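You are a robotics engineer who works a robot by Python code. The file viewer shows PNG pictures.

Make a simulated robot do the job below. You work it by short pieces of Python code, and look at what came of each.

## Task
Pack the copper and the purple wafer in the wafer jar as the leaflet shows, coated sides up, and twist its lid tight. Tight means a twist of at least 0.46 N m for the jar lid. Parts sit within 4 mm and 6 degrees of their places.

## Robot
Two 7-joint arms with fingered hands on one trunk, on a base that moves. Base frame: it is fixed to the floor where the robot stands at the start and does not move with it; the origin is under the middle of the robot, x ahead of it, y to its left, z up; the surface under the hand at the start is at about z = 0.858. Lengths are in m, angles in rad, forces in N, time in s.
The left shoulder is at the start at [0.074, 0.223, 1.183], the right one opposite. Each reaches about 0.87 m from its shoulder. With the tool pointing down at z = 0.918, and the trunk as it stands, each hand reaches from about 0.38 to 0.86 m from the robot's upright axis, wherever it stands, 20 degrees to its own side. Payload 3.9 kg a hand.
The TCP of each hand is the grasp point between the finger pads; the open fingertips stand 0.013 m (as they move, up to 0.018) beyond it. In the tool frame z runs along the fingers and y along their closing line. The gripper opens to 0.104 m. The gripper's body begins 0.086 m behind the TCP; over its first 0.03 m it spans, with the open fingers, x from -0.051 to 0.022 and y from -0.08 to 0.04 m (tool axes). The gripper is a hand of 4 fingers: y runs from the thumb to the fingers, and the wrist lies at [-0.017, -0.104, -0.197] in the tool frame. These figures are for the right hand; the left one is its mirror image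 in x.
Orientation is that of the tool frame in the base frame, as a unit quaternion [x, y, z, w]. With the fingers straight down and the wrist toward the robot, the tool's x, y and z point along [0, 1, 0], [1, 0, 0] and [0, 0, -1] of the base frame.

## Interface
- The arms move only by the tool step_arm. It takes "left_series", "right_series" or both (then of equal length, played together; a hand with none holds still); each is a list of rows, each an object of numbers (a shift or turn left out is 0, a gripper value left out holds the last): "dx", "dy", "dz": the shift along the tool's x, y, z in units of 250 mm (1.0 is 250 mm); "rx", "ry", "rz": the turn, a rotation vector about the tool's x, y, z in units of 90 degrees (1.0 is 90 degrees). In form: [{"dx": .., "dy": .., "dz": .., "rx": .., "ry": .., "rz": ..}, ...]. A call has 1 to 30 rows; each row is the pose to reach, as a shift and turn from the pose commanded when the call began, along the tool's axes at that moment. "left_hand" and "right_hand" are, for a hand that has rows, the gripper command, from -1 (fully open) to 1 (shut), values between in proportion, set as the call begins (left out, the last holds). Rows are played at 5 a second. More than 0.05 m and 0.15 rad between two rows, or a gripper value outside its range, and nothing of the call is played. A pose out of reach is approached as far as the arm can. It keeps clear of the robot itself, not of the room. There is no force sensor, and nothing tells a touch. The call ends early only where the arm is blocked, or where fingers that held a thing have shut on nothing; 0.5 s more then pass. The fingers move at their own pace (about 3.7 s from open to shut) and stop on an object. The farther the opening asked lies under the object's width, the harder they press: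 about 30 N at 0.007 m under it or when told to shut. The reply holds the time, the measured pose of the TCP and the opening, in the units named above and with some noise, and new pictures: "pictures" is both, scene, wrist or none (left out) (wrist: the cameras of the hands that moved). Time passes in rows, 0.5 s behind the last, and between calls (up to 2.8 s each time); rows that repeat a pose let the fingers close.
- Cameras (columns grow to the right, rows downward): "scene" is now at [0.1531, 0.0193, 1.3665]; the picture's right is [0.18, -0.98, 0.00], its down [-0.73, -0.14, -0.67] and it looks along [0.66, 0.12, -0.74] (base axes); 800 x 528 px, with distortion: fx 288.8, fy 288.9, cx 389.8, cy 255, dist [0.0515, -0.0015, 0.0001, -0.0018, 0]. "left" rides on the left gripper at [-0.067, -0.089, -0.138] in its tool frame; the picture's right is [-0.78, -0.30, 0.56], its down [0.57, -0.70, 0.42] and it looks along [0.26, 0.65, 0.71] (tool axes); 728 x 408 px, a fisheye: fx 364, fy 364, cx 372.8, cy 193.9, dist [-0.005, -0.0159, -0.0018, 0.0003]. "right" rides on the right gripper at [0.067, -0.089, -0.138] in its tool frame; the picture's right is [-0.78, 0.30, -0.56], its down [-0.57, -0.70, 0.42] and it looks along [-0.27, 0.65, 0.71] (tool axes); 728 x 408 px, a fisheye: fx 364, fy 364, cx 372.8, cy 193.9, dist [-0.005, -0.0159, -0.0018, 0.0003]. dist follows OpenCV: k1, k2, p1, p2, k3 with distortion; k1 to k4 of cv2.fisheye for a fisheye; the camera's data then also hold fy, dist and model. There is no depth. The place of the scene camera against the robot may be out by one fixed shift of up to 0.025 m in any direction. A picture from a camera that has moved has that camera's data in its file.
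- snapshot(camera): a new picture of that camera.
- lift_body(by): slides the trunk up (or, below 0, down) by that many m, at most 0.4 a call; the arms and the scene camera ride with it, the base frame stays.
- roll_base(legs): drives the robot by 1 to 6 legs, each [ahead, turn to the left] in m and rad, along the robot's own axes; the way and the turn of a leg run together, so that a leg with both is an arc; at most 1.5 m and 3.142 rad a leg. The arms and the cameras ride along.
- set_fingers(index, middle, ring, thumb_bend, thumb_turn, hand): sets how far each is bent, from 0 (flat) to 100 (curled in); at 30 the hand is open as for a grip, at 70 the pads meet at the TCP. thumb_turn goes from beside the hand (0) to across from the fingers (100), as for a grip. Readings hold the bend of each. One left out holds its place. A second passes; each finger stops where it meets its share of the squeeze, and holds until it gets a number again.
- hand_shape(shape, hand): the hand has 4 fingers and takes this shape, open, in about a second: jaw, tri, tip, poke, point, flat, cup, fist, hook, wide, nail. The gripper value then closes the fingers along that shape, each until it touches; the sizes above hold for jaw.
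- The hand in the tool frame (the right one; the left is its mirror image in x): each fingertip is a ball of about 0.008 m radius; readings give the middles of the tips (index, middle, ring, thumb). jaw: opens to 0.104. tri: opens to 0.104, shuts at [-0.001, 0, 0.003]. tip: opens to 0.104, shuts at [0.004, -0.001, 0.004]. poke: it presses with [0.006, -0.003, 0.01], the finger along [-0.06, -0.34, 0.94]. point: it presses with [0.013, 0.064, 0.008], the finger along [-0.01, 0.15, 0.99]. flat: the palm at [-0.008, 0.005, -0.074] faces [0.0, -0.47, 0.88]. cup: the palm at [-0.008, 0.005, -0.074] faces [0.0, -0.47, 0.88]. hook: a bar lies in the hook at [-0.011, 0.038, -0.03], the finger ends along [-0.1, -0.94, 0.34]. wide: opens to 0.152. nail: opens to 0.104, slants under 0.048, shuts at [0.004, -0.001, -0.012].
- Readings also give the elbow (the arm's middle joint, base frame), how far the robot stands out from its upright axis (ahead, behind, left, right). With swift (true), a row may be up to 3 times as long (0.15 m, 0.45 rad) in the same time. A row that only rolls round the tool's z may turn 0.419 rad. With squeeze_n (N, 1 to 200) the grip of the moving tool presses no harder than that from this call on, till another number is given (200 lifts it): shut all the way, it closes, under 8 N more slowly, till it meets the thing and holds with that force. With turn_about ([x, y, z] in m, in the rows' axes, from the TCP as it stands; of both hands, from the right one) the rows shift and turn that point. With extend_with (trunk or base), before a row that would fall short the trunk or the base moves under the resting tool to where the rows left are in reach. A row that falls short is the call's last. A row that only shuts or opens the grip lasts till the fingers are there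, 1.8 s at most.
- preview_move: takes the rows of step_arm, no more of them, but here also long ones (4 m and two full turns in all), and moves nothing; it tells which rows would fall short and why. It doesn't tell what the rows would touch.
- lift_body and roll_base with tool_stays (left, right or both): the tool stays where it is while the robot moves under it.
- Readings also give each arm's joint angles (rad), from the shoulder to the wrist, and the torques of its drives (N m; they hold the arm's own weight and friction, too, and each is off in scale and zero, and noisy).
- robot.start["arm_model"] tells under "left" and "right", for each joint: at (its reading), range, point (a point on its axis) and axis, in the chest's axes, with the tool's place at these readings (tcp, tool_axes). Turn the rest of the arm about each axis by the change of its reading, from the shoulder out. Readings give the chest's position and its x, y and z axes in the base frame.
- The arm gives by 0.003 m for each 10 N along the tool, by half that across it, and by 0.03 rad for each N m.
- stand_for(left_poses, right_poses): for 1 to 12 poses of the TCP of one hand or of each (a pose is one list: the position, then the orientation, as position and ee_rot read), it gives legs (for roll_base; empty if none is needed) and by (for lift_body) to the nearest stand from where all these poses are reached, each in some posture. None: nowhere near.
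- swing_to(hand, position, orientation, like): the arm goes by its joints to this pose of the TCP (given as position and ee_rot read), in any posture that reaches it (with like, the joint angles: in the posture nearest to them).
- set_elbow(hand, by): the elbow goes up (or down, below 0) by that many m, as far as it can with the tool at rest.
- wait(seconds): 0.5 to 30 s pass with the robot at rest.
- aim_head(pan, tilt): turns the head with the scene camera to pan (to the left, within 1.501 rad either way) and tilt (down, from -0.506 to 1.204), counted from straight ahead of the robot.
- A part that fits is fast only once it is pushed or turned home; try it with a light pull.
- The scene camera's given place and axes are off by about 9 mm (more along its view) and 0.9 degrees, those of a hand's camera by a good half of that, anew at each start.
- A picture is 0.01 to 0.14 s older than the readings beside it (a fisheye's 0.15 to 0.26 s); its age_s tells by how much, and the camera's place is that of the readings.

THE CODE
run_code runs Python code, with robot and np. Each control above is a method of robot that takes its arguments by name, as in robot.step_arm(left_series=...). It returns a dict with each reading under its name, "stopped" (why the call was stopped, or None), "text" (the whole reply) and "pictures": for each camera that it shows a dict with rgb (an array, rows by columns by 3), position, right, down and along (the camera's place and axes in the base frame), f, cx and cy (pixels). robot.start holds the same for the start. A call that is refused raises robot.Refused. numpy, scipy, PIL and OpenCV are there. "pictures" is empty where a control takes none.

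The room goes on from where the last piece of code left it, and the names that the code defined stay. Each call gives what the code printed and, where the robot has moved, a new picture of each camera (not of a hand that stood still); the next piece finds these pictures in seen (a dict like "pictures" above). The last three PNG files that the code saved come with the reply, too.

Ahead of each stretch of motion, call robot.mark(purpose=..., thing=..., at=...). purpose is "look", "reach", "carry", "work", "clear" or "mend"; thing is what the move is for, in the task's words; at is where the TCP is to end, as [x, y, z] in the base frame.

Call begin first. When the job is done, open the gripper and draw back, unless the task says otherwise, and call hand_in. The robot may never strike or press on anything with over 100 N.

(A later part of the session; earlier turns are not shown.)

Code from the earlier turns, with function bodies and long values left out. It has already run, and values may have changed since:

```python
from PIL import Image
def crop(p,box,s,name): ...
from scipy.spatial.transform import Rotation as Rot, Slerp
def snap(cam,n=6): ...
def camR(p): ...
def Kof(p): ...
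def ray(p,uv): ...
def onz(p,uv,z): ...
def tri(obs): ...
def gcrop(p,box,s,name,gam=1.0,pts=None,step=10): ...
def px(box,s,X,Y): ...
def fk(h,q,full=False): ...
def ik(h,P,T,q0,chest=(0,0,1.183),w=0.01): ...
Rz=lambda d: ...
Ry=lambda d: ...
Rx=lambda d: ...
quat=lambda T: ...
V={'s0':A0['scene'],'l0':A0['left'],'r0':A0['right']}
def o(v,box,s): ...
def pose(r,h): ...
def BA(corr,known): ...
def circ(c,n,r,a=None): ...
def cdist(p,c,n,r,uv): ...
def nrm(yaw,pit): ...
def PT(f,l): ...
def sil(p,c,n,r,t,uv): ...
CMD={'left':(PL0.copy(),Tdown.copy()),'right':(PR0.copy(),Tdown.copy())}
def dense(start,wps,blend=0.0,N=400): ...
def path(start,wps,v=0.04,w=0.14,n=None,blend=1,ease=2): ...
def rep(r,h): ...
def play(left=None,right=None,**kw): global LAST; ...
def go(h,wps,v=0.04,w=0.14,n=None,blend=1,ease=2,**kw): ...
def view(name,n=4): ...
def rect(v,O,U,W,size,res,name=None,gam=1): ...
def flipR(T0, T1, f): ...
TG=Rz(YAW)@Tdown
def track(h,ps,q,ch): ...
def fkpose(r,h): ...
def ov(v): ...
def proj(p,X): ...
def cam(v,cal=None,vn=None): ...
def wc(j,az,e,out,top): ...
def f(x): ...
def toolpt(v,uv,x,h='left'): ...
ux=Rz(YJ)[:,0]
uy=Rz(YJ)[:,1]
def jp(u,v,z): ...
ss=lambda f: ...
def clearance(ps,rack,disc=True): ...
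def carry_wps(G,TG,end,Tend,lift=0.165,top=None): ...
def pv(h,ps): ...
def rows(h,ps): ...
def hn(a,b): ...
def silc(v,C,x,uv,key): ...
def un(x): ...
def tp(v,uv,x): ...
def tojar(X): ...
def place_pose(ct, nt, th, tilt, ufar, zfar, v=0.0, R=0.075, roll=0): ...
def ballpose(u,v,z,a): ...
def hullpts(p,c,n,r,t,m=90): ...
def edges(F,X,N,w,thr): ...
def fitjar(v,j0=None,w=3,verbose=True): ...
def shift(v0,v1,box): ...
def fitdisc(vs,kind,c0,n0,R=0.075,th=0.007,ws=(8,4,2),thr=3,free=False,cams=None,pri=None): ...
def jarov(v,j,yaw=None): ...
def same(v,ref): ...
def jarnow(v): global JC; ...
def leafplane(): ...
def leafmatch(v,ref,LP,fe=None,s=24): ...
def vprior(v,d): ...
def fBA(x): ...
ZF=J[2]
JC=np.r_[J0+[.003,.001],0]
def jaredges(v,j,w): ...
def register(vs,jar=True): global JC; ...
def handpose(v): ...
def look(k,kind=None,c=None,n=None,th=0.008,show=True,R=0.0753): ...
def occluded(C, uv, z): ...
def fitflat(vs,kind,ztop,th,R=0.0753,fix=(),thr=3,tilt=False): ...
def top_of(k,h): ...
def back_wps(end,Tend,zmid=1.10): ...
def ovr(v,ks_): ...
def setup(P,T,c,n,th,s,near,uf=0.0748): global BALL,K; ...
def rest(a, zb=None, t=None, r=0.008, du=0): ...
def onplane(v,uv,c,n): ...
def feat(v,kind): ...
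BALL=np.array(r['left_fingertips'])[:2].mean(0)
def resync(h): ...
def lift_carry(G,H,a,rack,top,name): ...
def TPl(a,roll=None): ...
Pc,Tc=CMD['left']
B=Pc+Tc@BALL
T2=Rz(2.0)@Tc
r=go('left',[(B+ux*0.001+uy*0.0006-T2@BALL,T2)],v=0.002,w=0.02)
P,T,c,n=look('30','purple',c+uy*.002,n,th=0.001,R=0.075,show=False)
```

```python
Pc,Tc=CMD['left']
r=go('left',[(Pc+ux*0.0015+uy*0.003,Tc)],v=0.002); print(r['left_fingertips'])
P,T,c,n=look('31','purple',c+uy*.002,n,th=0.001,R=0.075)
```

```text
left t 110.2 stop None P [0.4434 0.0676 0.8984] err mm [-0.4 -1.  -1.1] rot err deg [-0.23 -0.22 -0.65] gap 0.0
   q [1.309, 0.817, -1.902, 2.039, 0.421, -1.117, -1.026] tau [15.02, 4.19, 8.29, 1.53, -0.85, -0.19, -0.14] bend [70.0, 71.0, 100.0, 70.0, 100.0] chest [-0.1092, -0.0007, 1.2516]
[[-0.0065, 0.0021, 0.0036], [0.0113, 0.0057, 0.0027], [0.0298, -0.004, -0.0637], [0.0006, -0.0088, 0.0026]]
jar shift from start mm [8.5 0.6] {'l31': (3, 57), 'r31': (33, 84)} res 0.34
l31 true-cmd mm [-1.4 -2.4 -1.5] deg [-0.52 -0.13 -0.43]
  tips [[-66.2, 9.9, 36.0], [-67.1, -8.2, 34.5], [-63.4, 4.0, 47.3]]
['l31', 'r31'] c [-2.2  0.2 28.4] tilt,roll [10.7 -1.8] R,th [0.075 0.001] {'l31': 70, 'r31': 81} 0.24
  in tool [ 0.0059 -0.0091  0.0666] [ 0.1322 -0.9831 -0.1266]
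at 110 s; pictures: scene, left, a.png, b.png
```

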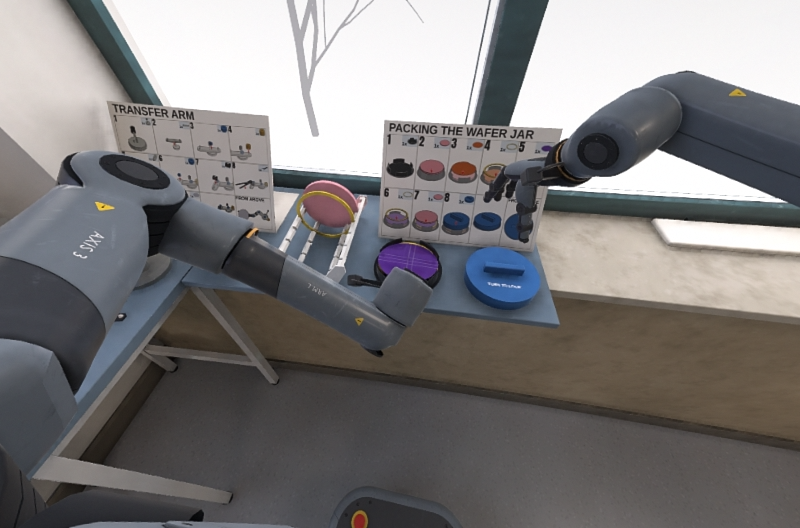

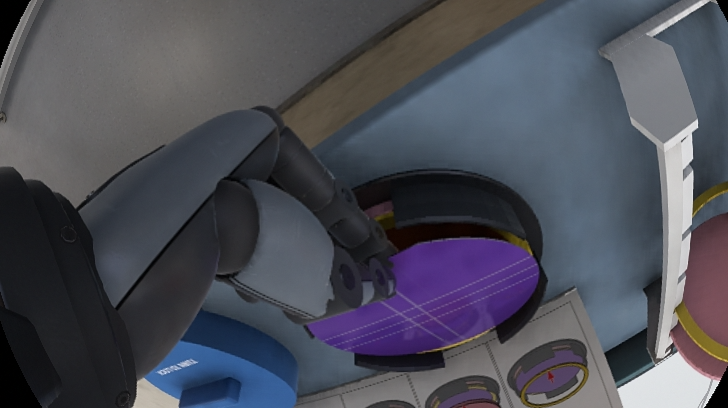

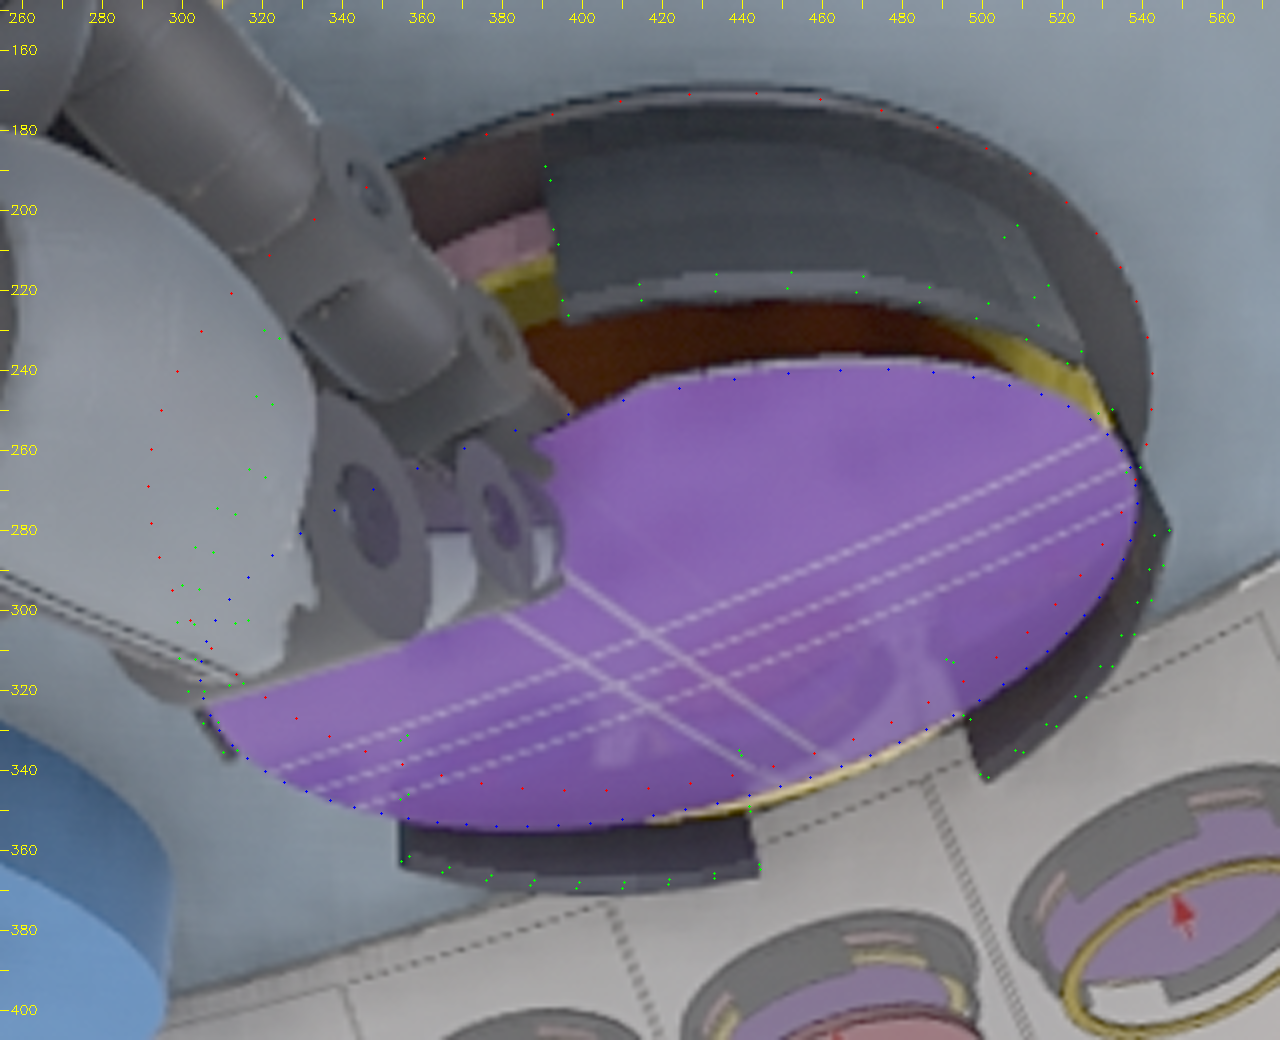

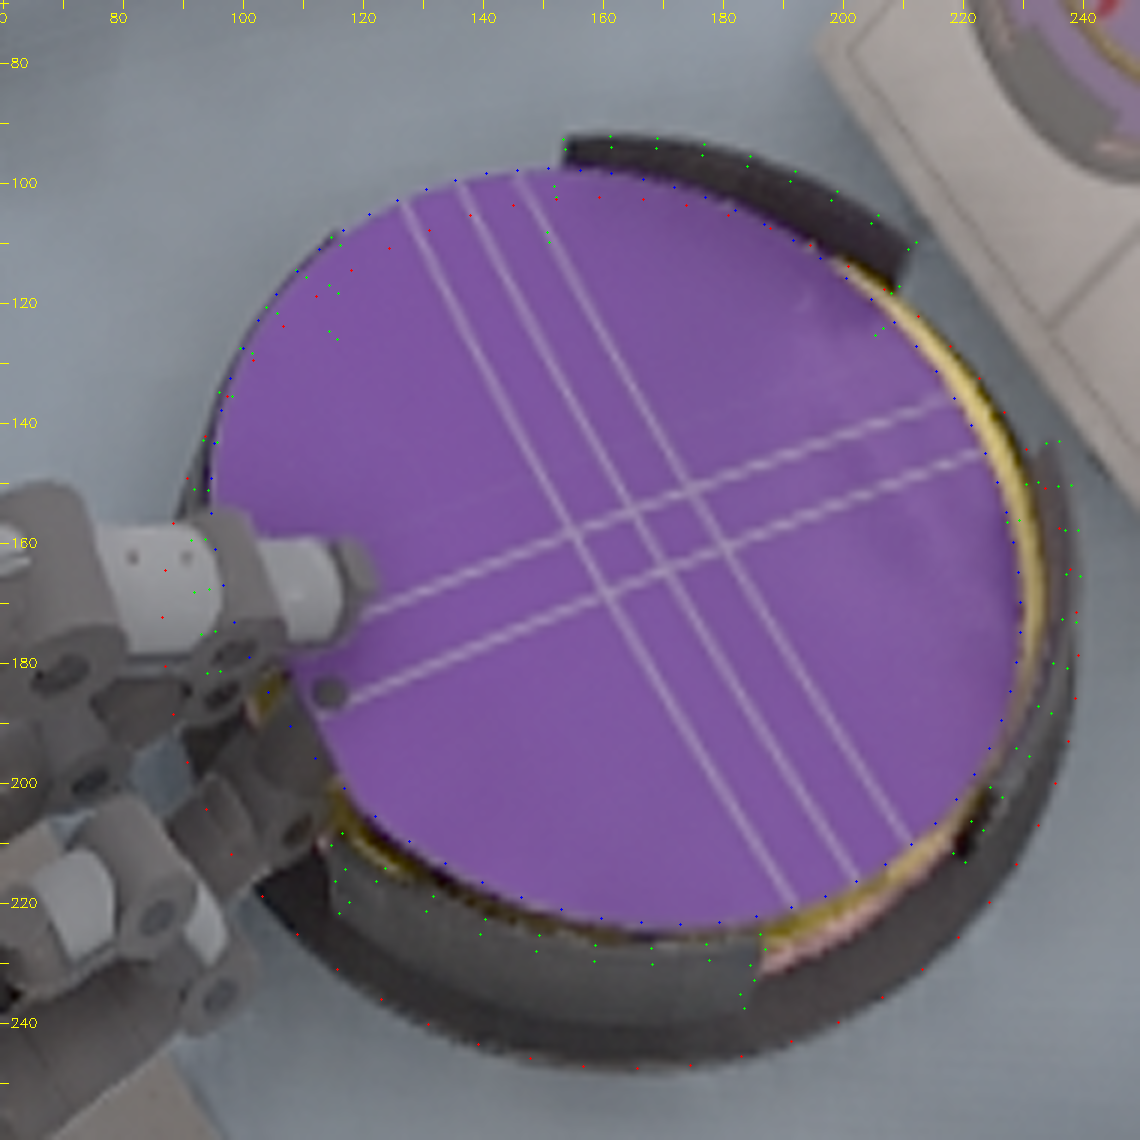

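```python
Pc,Tc=CMD['left']; Pc=Pc+[-0.001,-0.0018,-0.0013]; Tc=Rot.from_rotvec(np.radians([-.35,-.15,-.5])).as_matrix()@Tc
setup(Pc,Tc,c,n,0.001,0.0145,0.0692,uf=0.0745); K['vb']=0.0015
r=robot.set_fingers(thumb_bend=50,hand='left'); LAST=r; tips=np.array(r['left_fingertips']); print(tips.tolist(),r['left_bend'])
BALL=tips[:2].mean(0); print(tojar(Pc+Tc@BALL)); ROLL=-8
r=go('left',[rest(34,0.0325)],v=0.004,w=0.045); print(r['left_fingertips'])
P,T,c,n=look('32','purple',jp(0,0,ZF+.028),hn(.18,0),th=0.001,R=0.075)
```

```text
{'l0': 0.1392, 'L': 0.1442, 'a0': 17.879, 't0': 10.6648, 's': 0.0145, 'uf': 0.0745, 'off': 0.0045, 'vb': 0.0029}
[[-0.0076, 0.0033, 0.0037], [0.011, 0.0048, 0.002], [0.0298, -0.004, -0.0637], [0.0032, -0.0238, 0.0038]] [71.0, 71.0, 100.0, 69.0, 100.0]
[-66.5533   2.1432  35.3519]
  a 34 tilt 10.5 ball u -66.0 z 32.5
left t 113.6 stop None P [0.4468 0.0673 0.8953] err mm [ 2.2  0.9 -0.2] rot err deg [ 0.28 -0.23 -0.21] gap 0.0258
   q [1.398, 0.848, -1.833, 2.004, 0.888, -0.969, -1.274] tau [16.34, 3.63, 9.15, 0.73, -0.9, 0.09, -0.11] bend [71.0, 71.0, 100.0, 52.0, 100.0] chest [-0.1098, -0.0005, 1.2525]
[[-0.0076, 0.0033, 0.0037], [0.0105, 0.0054, 0.0023], [0.0298, -0.004, -0.0637], [0.0046, -0.0353, 0.0035]]
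jar shift from start mm [9.2 0.9] {'l32': (0, 65), 'r32': (33, 72)} res 0.35
l32 true-cmd mm [0.4 2.  1.1] deg [ 0.08 -0.04  0.09]
  tips [[-65.8, 12.7, 32.7], [-66.7, -5.6, 33.8], [-43.7, 5.9, 65.9]]
['l32', 'r32'] c [ 1.7 -0.2 28.4] tilt,roll [ 9.6 -0. ] R,th [0.075 0.001] {'l32': 66, 'r32': 78} 0.23
  in tool [ 0.01   -0.0287  0.0621] [ 0.1257 -0.9024 -0.4121]
at 114 s; pictures: scene, left, a.png, b.png
```

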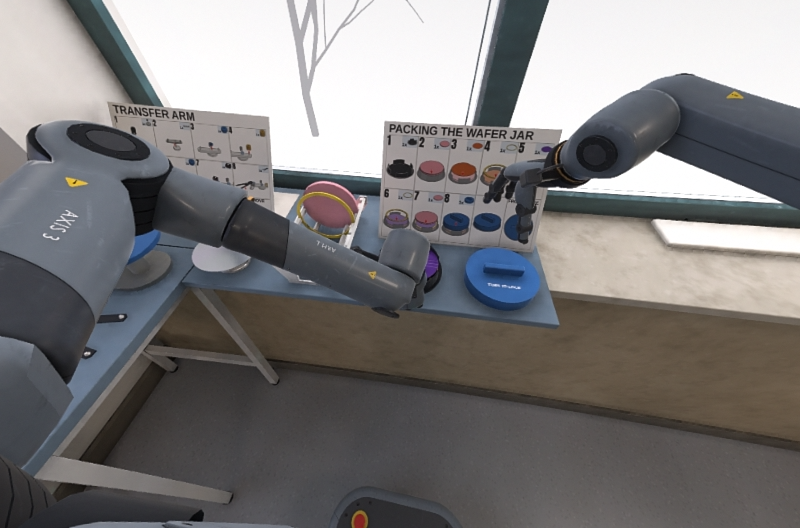

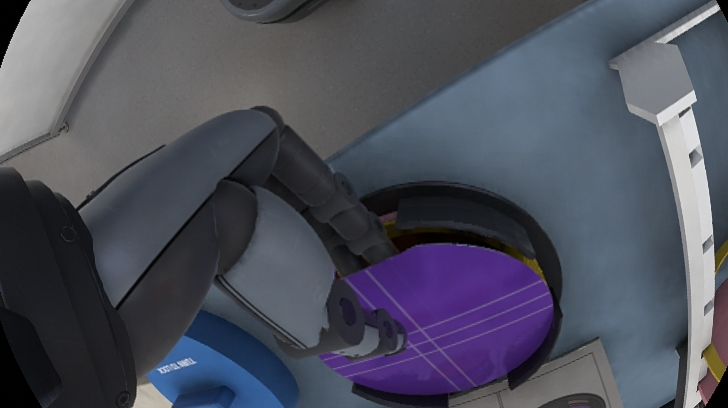

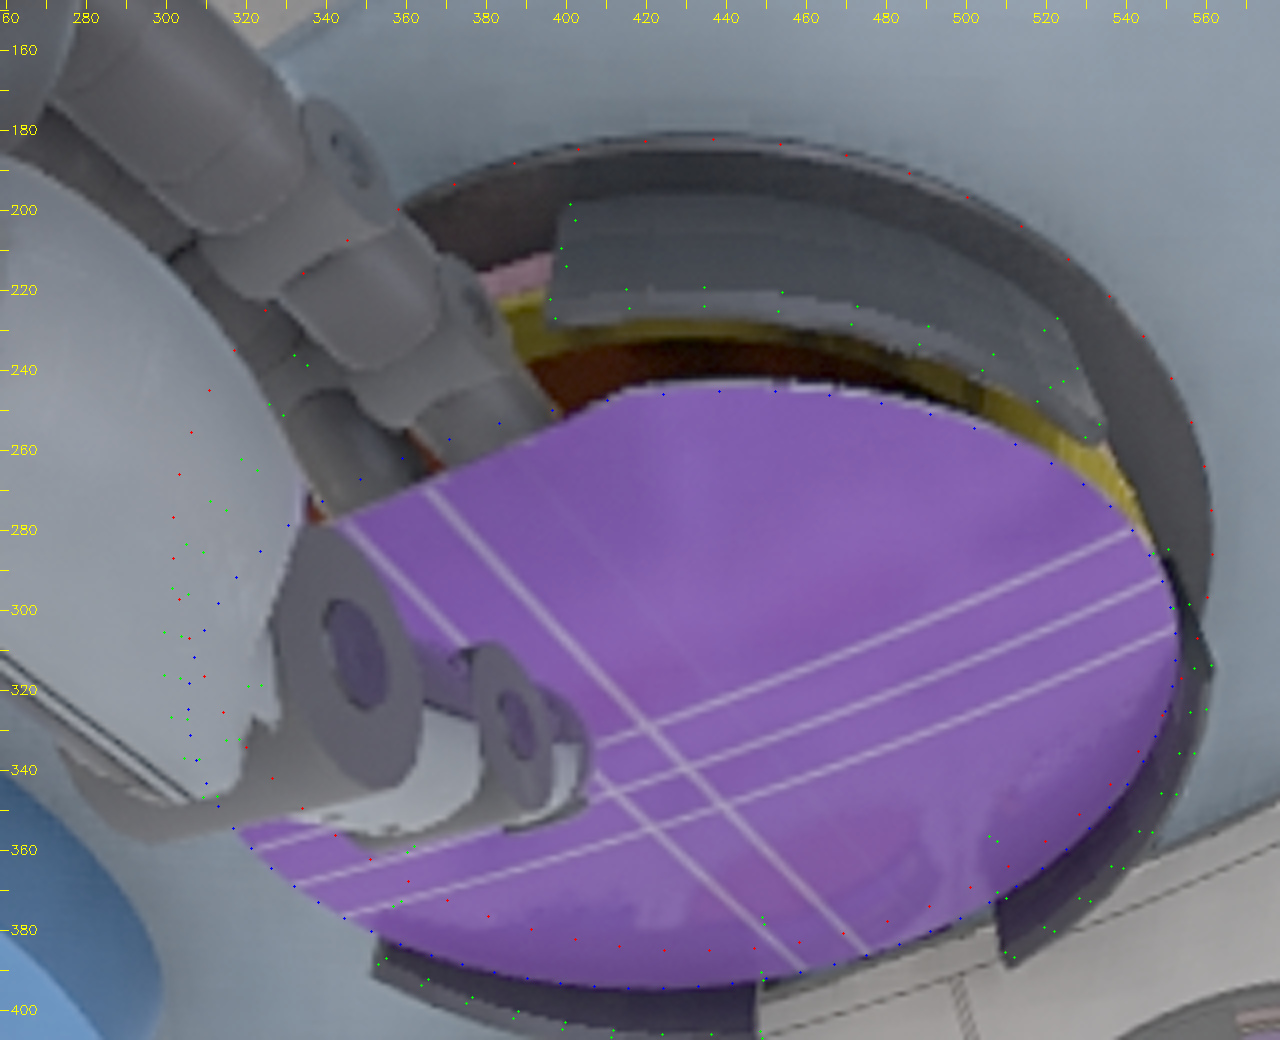

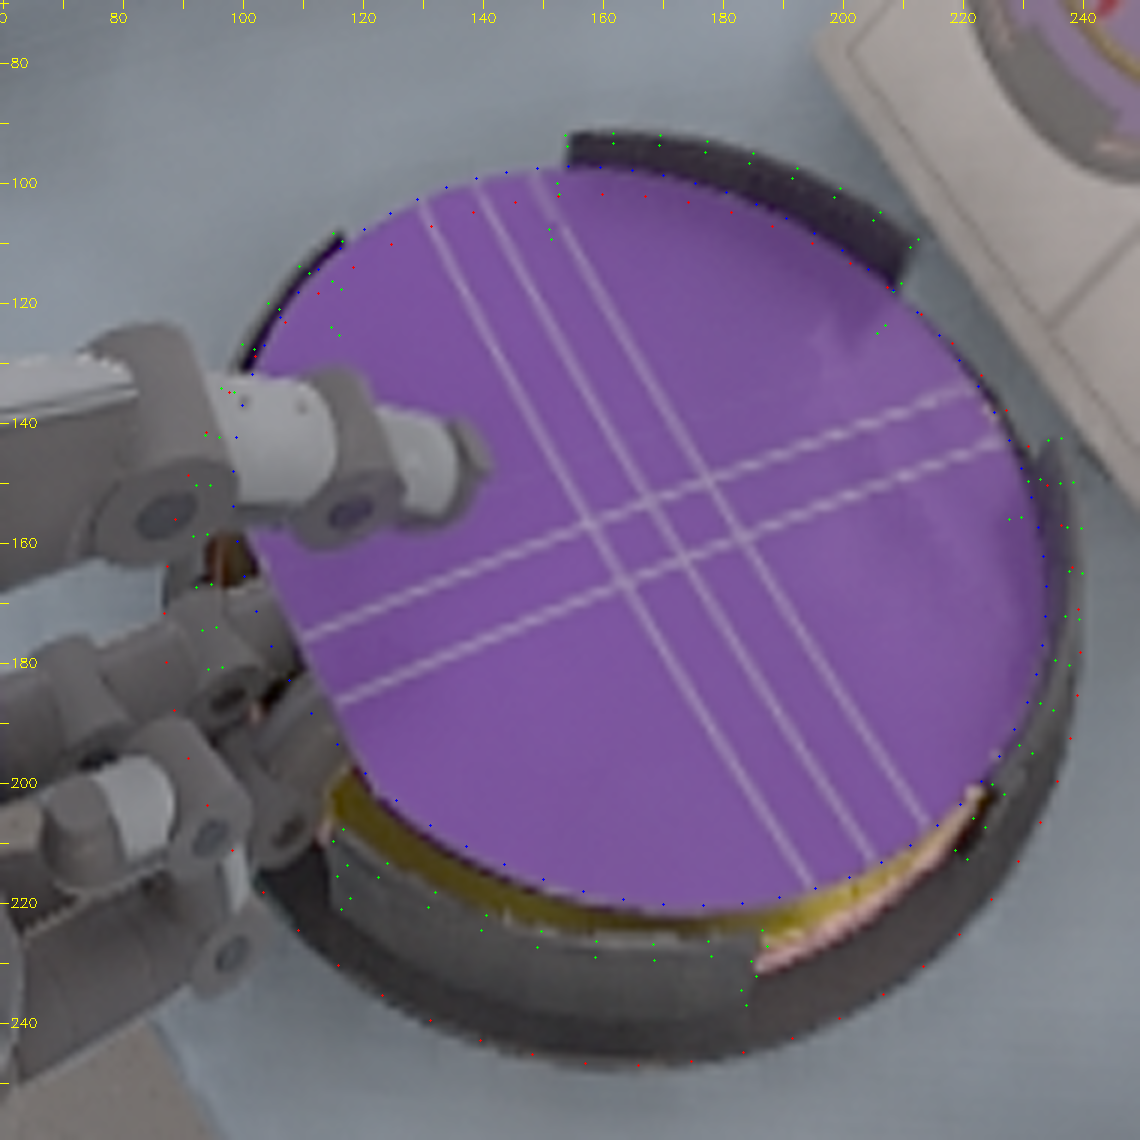

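```python
ROLL=-6; K['vb']=0.0005; K['uf']=0.0738
r=go('left',[rest(44,0.028),rest(54,0.0248)],v=0.004,w=0.045); print(r['left_fingertips'])
P,T,c,n=look('33','purple',jp(0.001,0,ZF+.0235),hn(.12,0),th=0.001,R=0.075)
```

```text
a 44 tilt 8.6 ball u -68.9 z 28.0
  a 54 tilt 7.2 ball u -70.8 z 24.8
left t 115.9 stop None P [0.4445 0.0671 0.8873] err mm [ 2.2  1.7 -0.4] rot err deg [ 0.37 -0.32 -0.15] gap 0.0254
   q [1.461, 0.773, -1.735, 1.798, 1.524, -1.042, -1.709] tau [16.62, 3.73, 9.28, -0.14, -0.56, 0.08, -0.11] bend [71.0, 71.0, 100.0, 52.0, 100.0] chest [-0.1092, 0.0002, 1.2522]
[[-0.0071, 0.0014, 0.0037], [0.0105, 0.0054, 0.0023], [0.0298, -0.004, -0.0637], [0.0046, -0.0353, 0.0035]]
jar shift from start mm [9.2 0.8] {'l33': (0, 57), 'r33': (33, 66)} res 0.44
l33 true-cmd mm [ 2.4  1.4 -2.4] deg [ 0.36 -0.3  -0.15]
  tips [[-66.3, 11.0, 22.8], [-68.9, -7.0, 22.5], [-36.1, 2.9, 45.2]]
['l33', 'r33'] c [ 1.7 -0.2 22.6] tilt,roll [ 6.3 -1.4] R,th [0.075 0.001] {'l33': 40, 'r33': 74} 0.26
  in tool [ 0.0095 -0.052   0.0441] [ 0.0897 -0.6717 -0.7354]
at 116 s; pictures: scene, left, a.png, b.png
```

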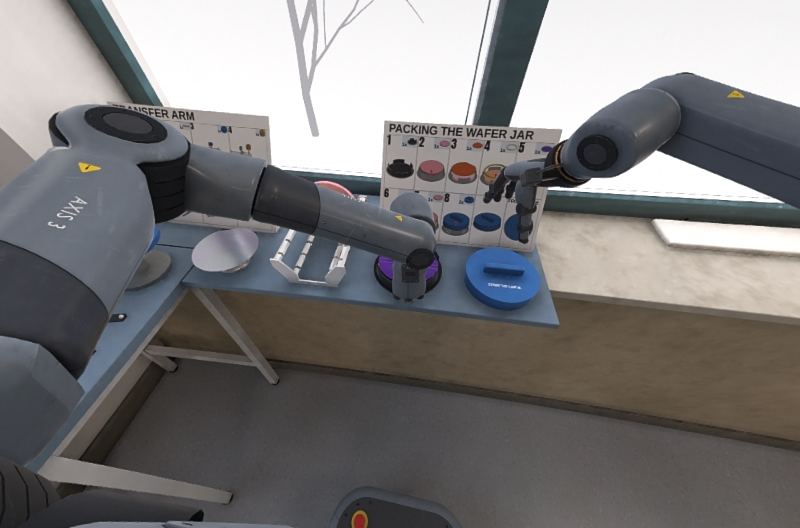

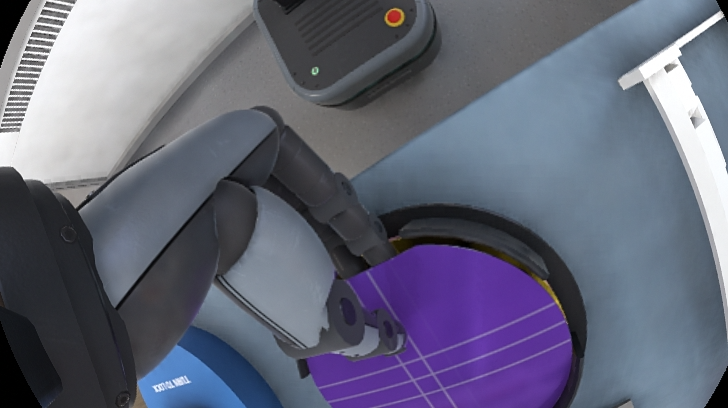

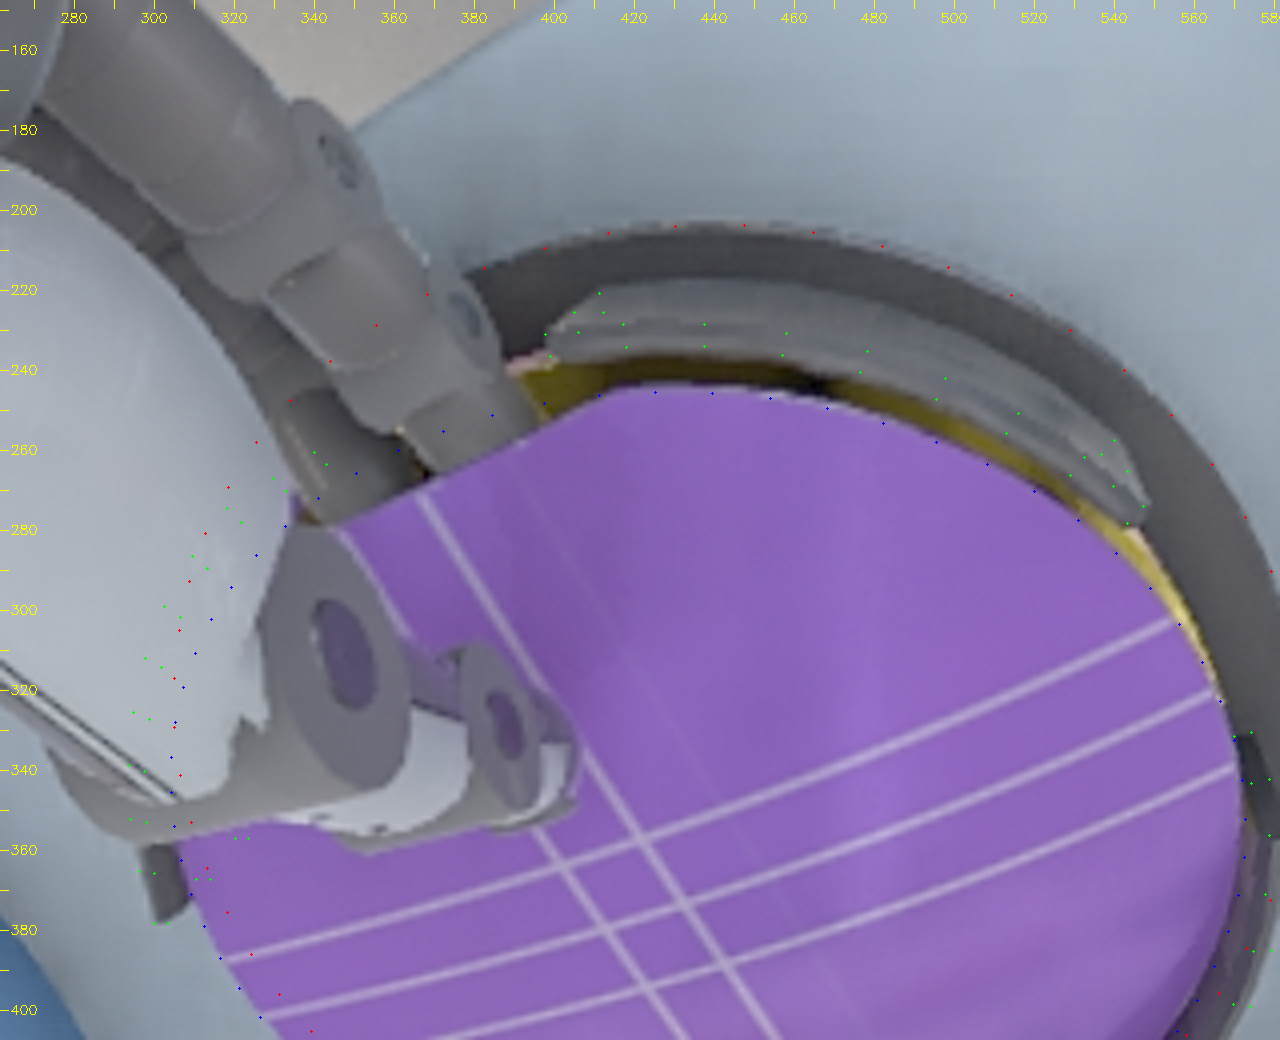

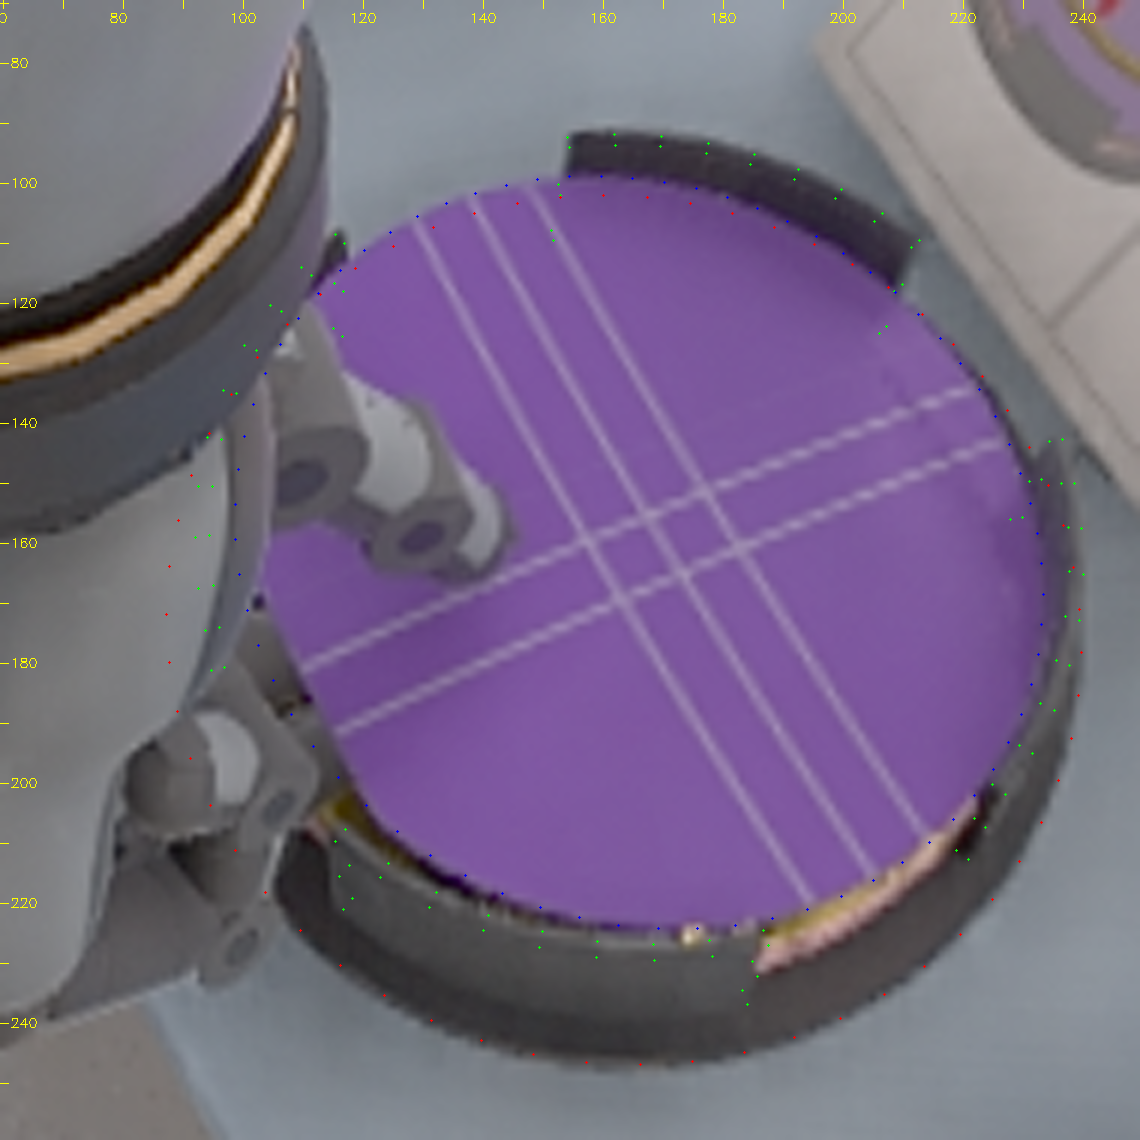

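```python
Pc,Tc=CMD['left']; b=tojar(Pc+Tc@BALL)/1000
w=[ballpose(b[0]-.003,b[1],ZF+b[2]+.0003,62),ballpose(b[0]-.010,b[1],ZF+b[2]+.0003,64),ballpose(b[0]-.022,b[1],ZF+b[2]+.0003,64)]
robot.mark(purpose='clear',thing='purple wafer',at=w[-1][0].tolist())
r=go('left',w,v=0.003,w=0.045)
view('l34');view('r34');register(['l34','r34']);handpose('l34')
x=fitflat(['l34','r34'],'purple',ZF+.0155,.001,R=.075,fix=(3,4),tilt=True)
gcrop(V['r34'],(60,70,250,260),6,'b.png',0.55)
```

```text
left t 118.3 stop None P [0.4229 0.0655 0.8862] err mm [ 1.8  0.9 -1.4] rot err deg [ 0.24 -0.14 -0.08] gap 0.0256
   q [1.435, 0.75, -1.66, 1.719, 1.733, -1.159, -1.843] tau [17.5, 4.23, 9.27, -0.04, -0.62, 0.14, -0.04] bend [71.0, 71.0, 100.0, 52.0, 100.0] chest [-0.1092, 0.0003, 1.2522]
jar shift from start mm [9.2 1. ] {'l34': (0, 57), 'r34': (33, 81)} res 0.34
l34 true-cmd mm [ 2.3  0.2 -3.9] deg [ 0.1  -0.23 -0.03]
purple top centre [ 1.1 -0.3 15.1] R,th [75.  1.] tilt [ 0.  -0.1] {'l34': 35, 'r34': 93} 0.26
at 118 s; pictures: scene, left, b.png
```

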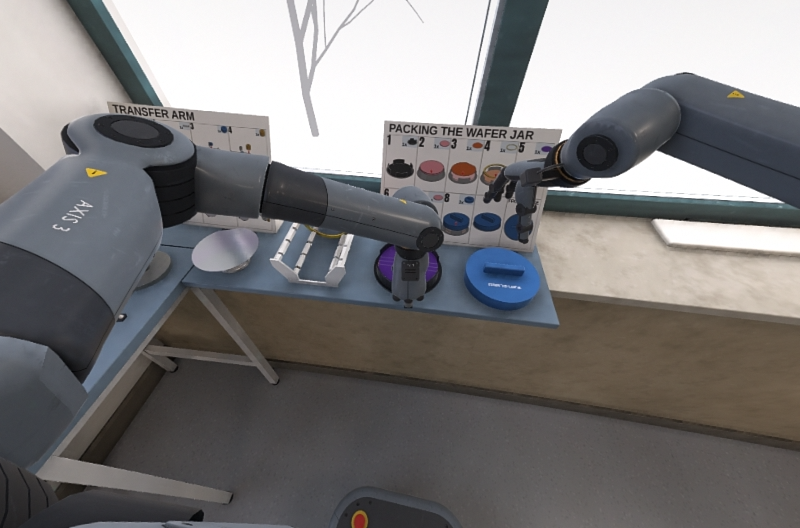

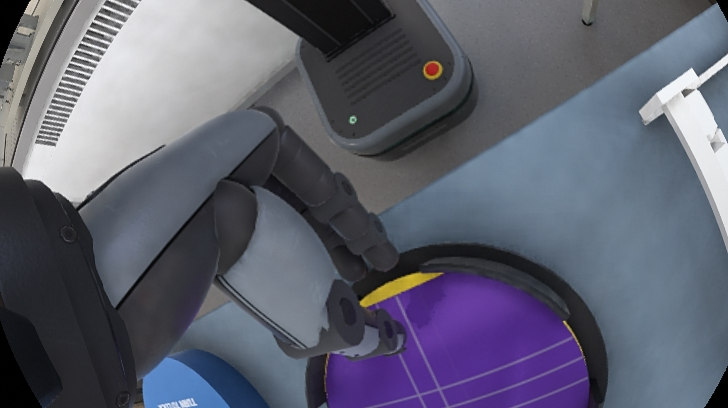

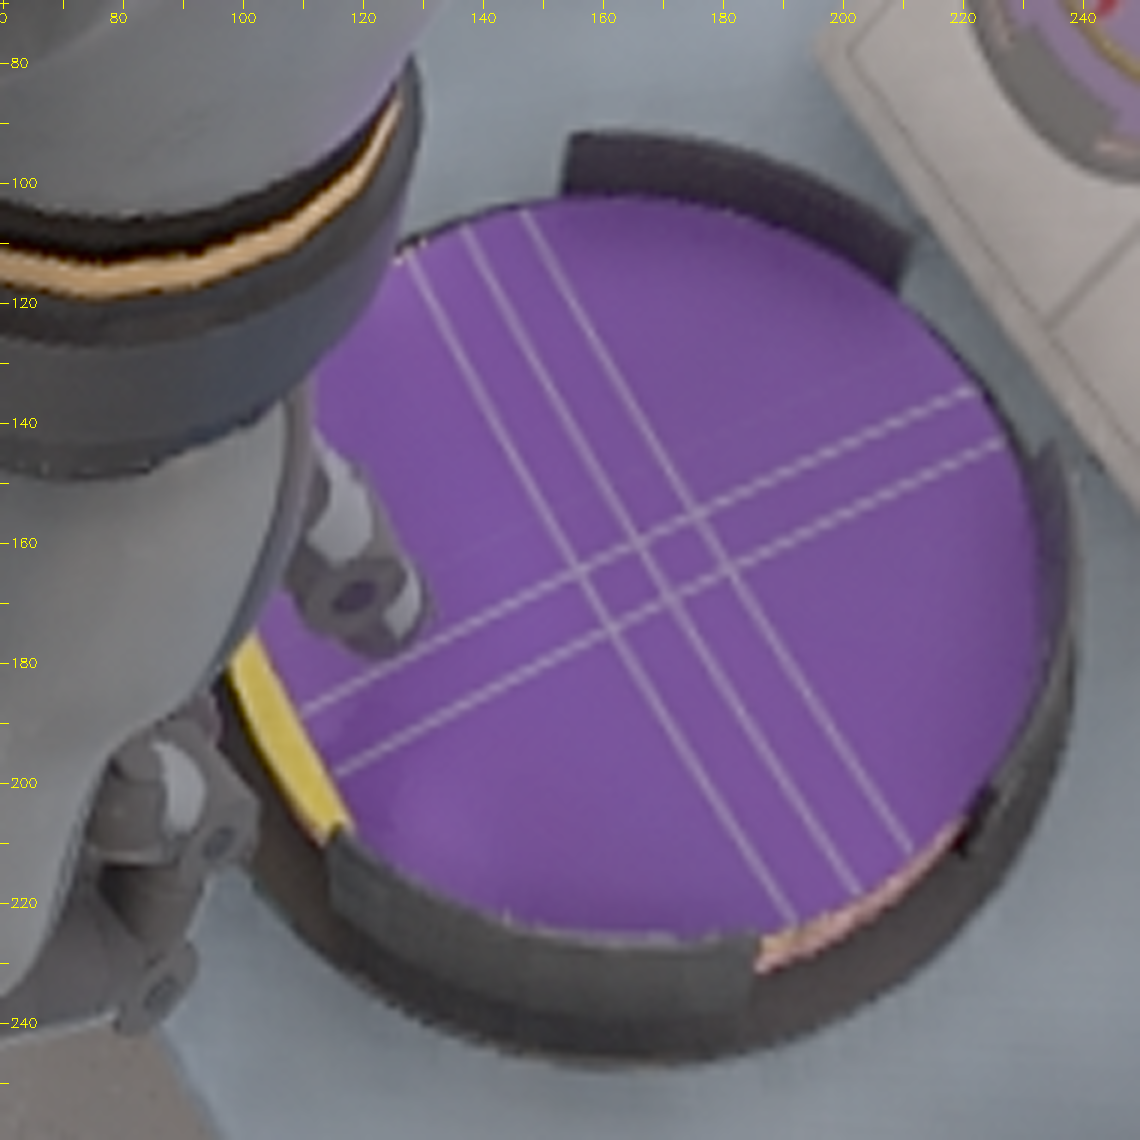

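```python
ROLL=0; resync('left')
Gr=np.array([0.5772,0.2918,1.0185])
robot.mark(purpose='reach',thing='yellow ring',at=Gr.tolist())
ps=path(CMD['left'],back_wps(Gr+[0,0,0.03],TG),v=0.035,w=0.14); print(len(ps),clearance(ps,['pad1','ring2'],disc=False))
pv('left',ps+[(Gr,TG)])
r=play(left=ps,left_hand=0.55); print(r['left_fingertips'])
view('l35');view('r35');view('s35'); register(['l35','r35','s35']); P,T=handpose('l35')
fitflat(['l35','r35','s35'],'purple',ZF+.0155,.001,R=.075,fix=(4,))
gcrop(V['l35'],(290,130,620,408),4,'a.png',0.6,ovr('l35',['pad1','ring2']))
Image.fromarray(np.hstack([rect('r35',jp(.1,.1,ZF+.0155),-uy,-ux,(600,600),1/3000,gam=.6),rect('r24',jp(.0955,.0985,ZF+.0115),-uy,-ux,(600,600),1/3000,gam=.6)])).save('b.png')
```

```text
reading-fk [ 0.6 -1.1 -0.7]
25 {'pad1': 0.04, 'ring2': 0.034, 'leaflet': 0.162, 'leaflet2': 0.162, 'rails': 0.119, 'jar': 0.019, 'right': 0.151}
every row is in reach
left t 123.7 stop None P [0.5763 0.2946 1.0488] err mm [-0.9  2.8  0.3] rot err deg [-0.08  0.08  0.19] gap 0.0244
   q [1.51, 1.325, -1.688, 1.726, 1.182, -0.784, 1.014] tau [16.86, 4.71, 10.33, -1.71, -1.14, 0.51, 0.02] bend [61.0, 61.0, 95.0, 60.0, 100.0] chest [-0.1091, 0.0004, 1.2519]
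[[-0.0091, 0.0185, 0.003], [0.011, 0.0206, 0.0045], [0.0299, -0.0059, -0.0542], [-0.0001, -0.0208, 0.003]]
jar shift from start mm [9.3 1.3] {'l35': (26, 70), 'r35': (33, 112), 's35': (28, 98)} res 0.23
l35 true-cmd mm [-1.6  1.4 -1.2] deg [-0.2   0.33 -0.08]
purple top centre [ 1.4 -0.4 15.3] R,th [74.7  1. ] tilt [ 0. -0.] {'l35': 61, 'r35': 115, 's35': 104} 0.2
at 124 s; pictures: scene, left, a.png, b.png
```

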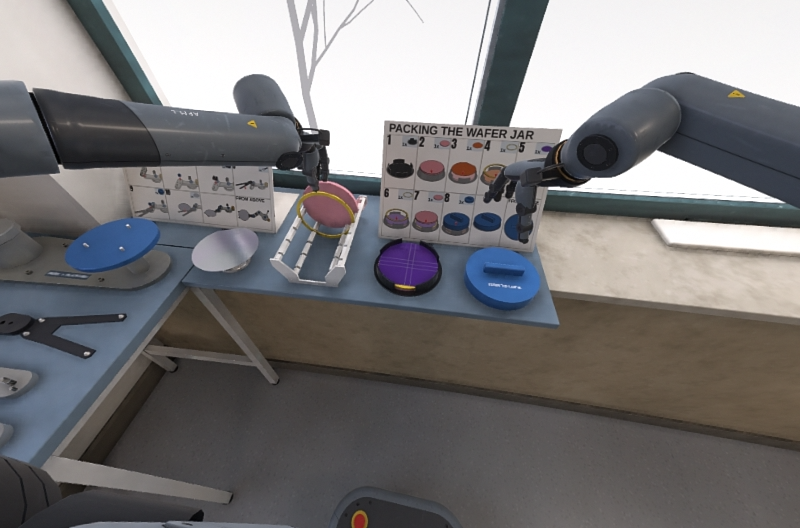

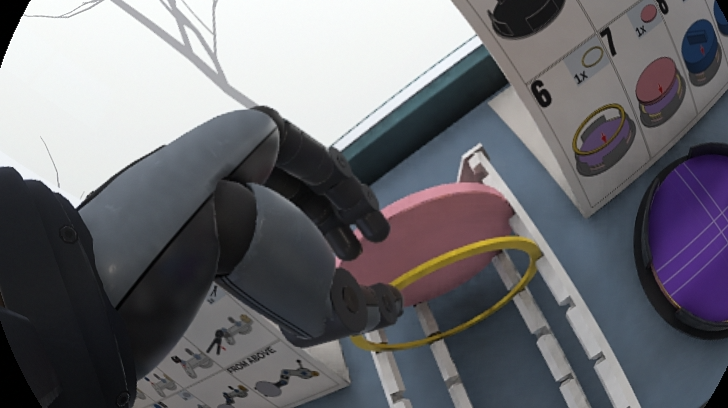

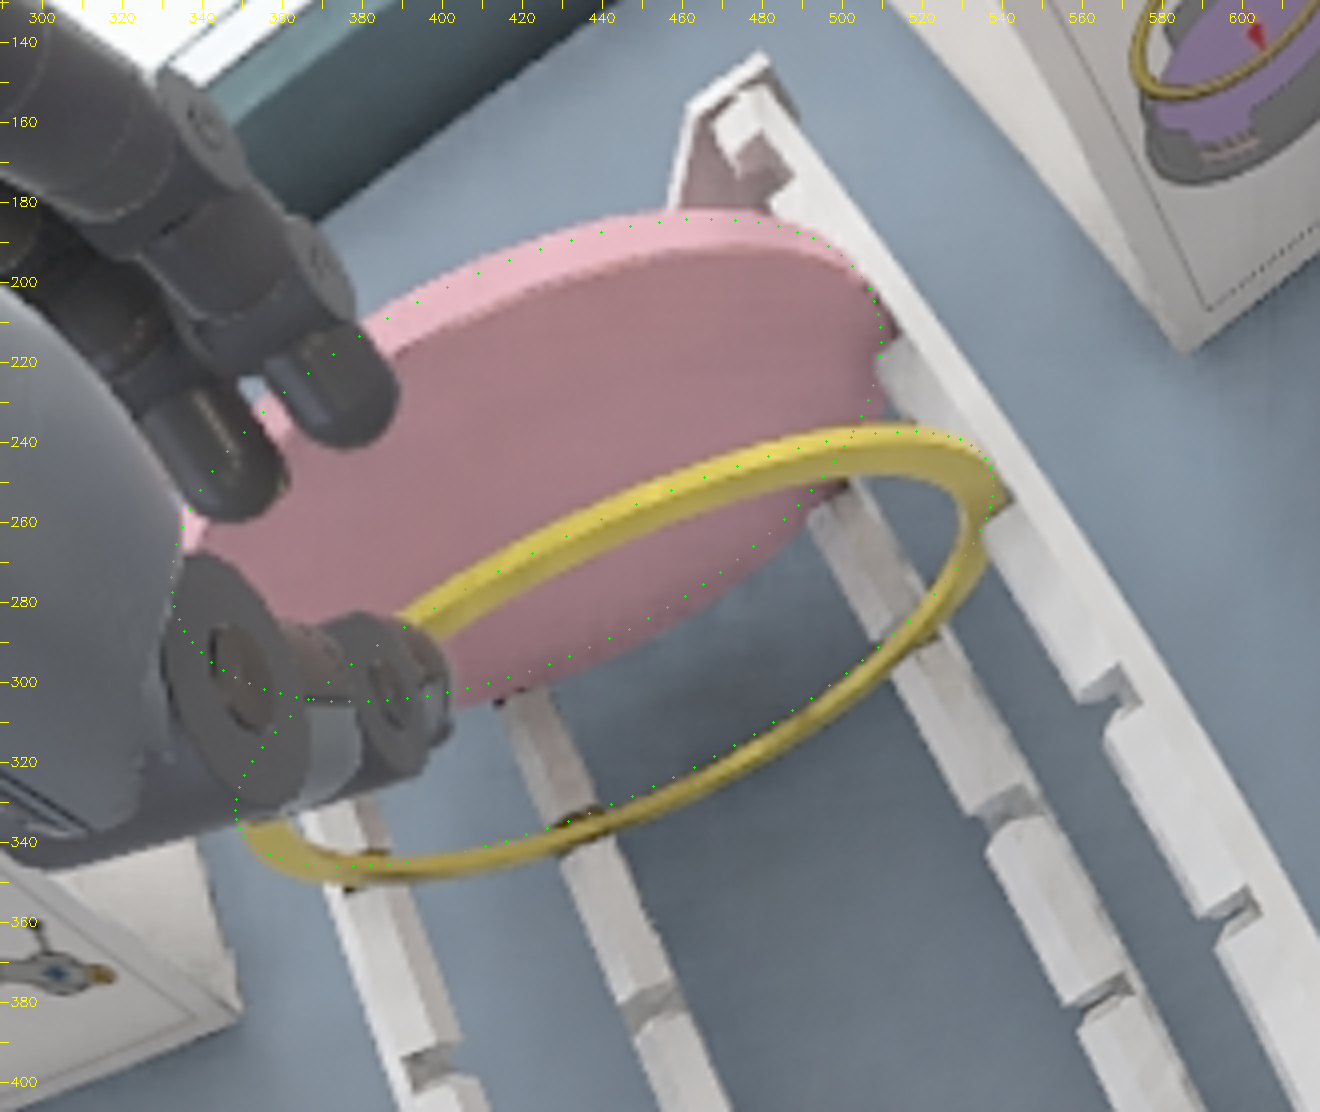

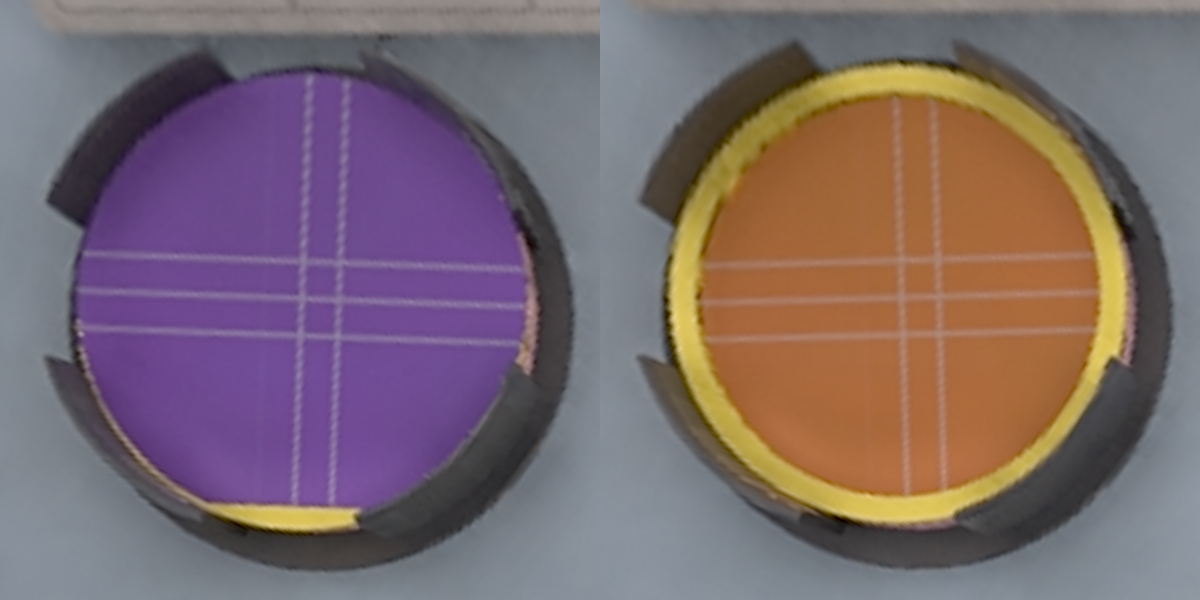

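```python
G=np.array([0.5782,0.2906,1.0187])
r=go('left',[(G,TG)],v=0.015)
r=play(left=[CMD['left']]*2,left_hand=1,squeeze_n=6)
print(r['left_fingertips'])
view('l36'); gcrop(V['l36'],(290,150,600,408),4,'a.png',0.6)
```

```text
left t 125.0 stop None P [0.5763 0.2917 1.02  ] err mm [-1.9  1.1  1.3] rot err deg [ 0.08 -0.08  0.03] gap 0.0244
   q [1.456, 1.295, -1.695, 1.71, 1.108, -0.744, 1.065] tau [16.64, 4.58, 9.99, -2.02, -1.07, 0.62, -0.01] bend [61.0, 61.0, 95.0, 60.0, 100.0] chest [-0.1096, 0.0004, 1.2519]
left t 127.1 stop None P [0.5772 0.2906 1.0184] err mm [-1.   0.  -0.3] rot err deg [ 0.08  0.08 -0.05] gap 0.0002
   q [1.456, 1.295, -1.696, 1.709, 1.11, -0.742, 1.061] tau [17.23, 5.48, 10.09, -1.67, -0.92, 0.44, -0.02] bend [71.0, 70.0, 100.0, 69.0, 100.0] chest [-0.1091, 0.0004, 1.2519]
[[-0.0062, 0.0058, 0.0027], [0.0112, 0.0046, 0.0037], [0.0298, -0.0073, -0.0612], [-0.0008, -0.0099, 0.0023]]
at 127 s; pictures: scene, left, a.png
```

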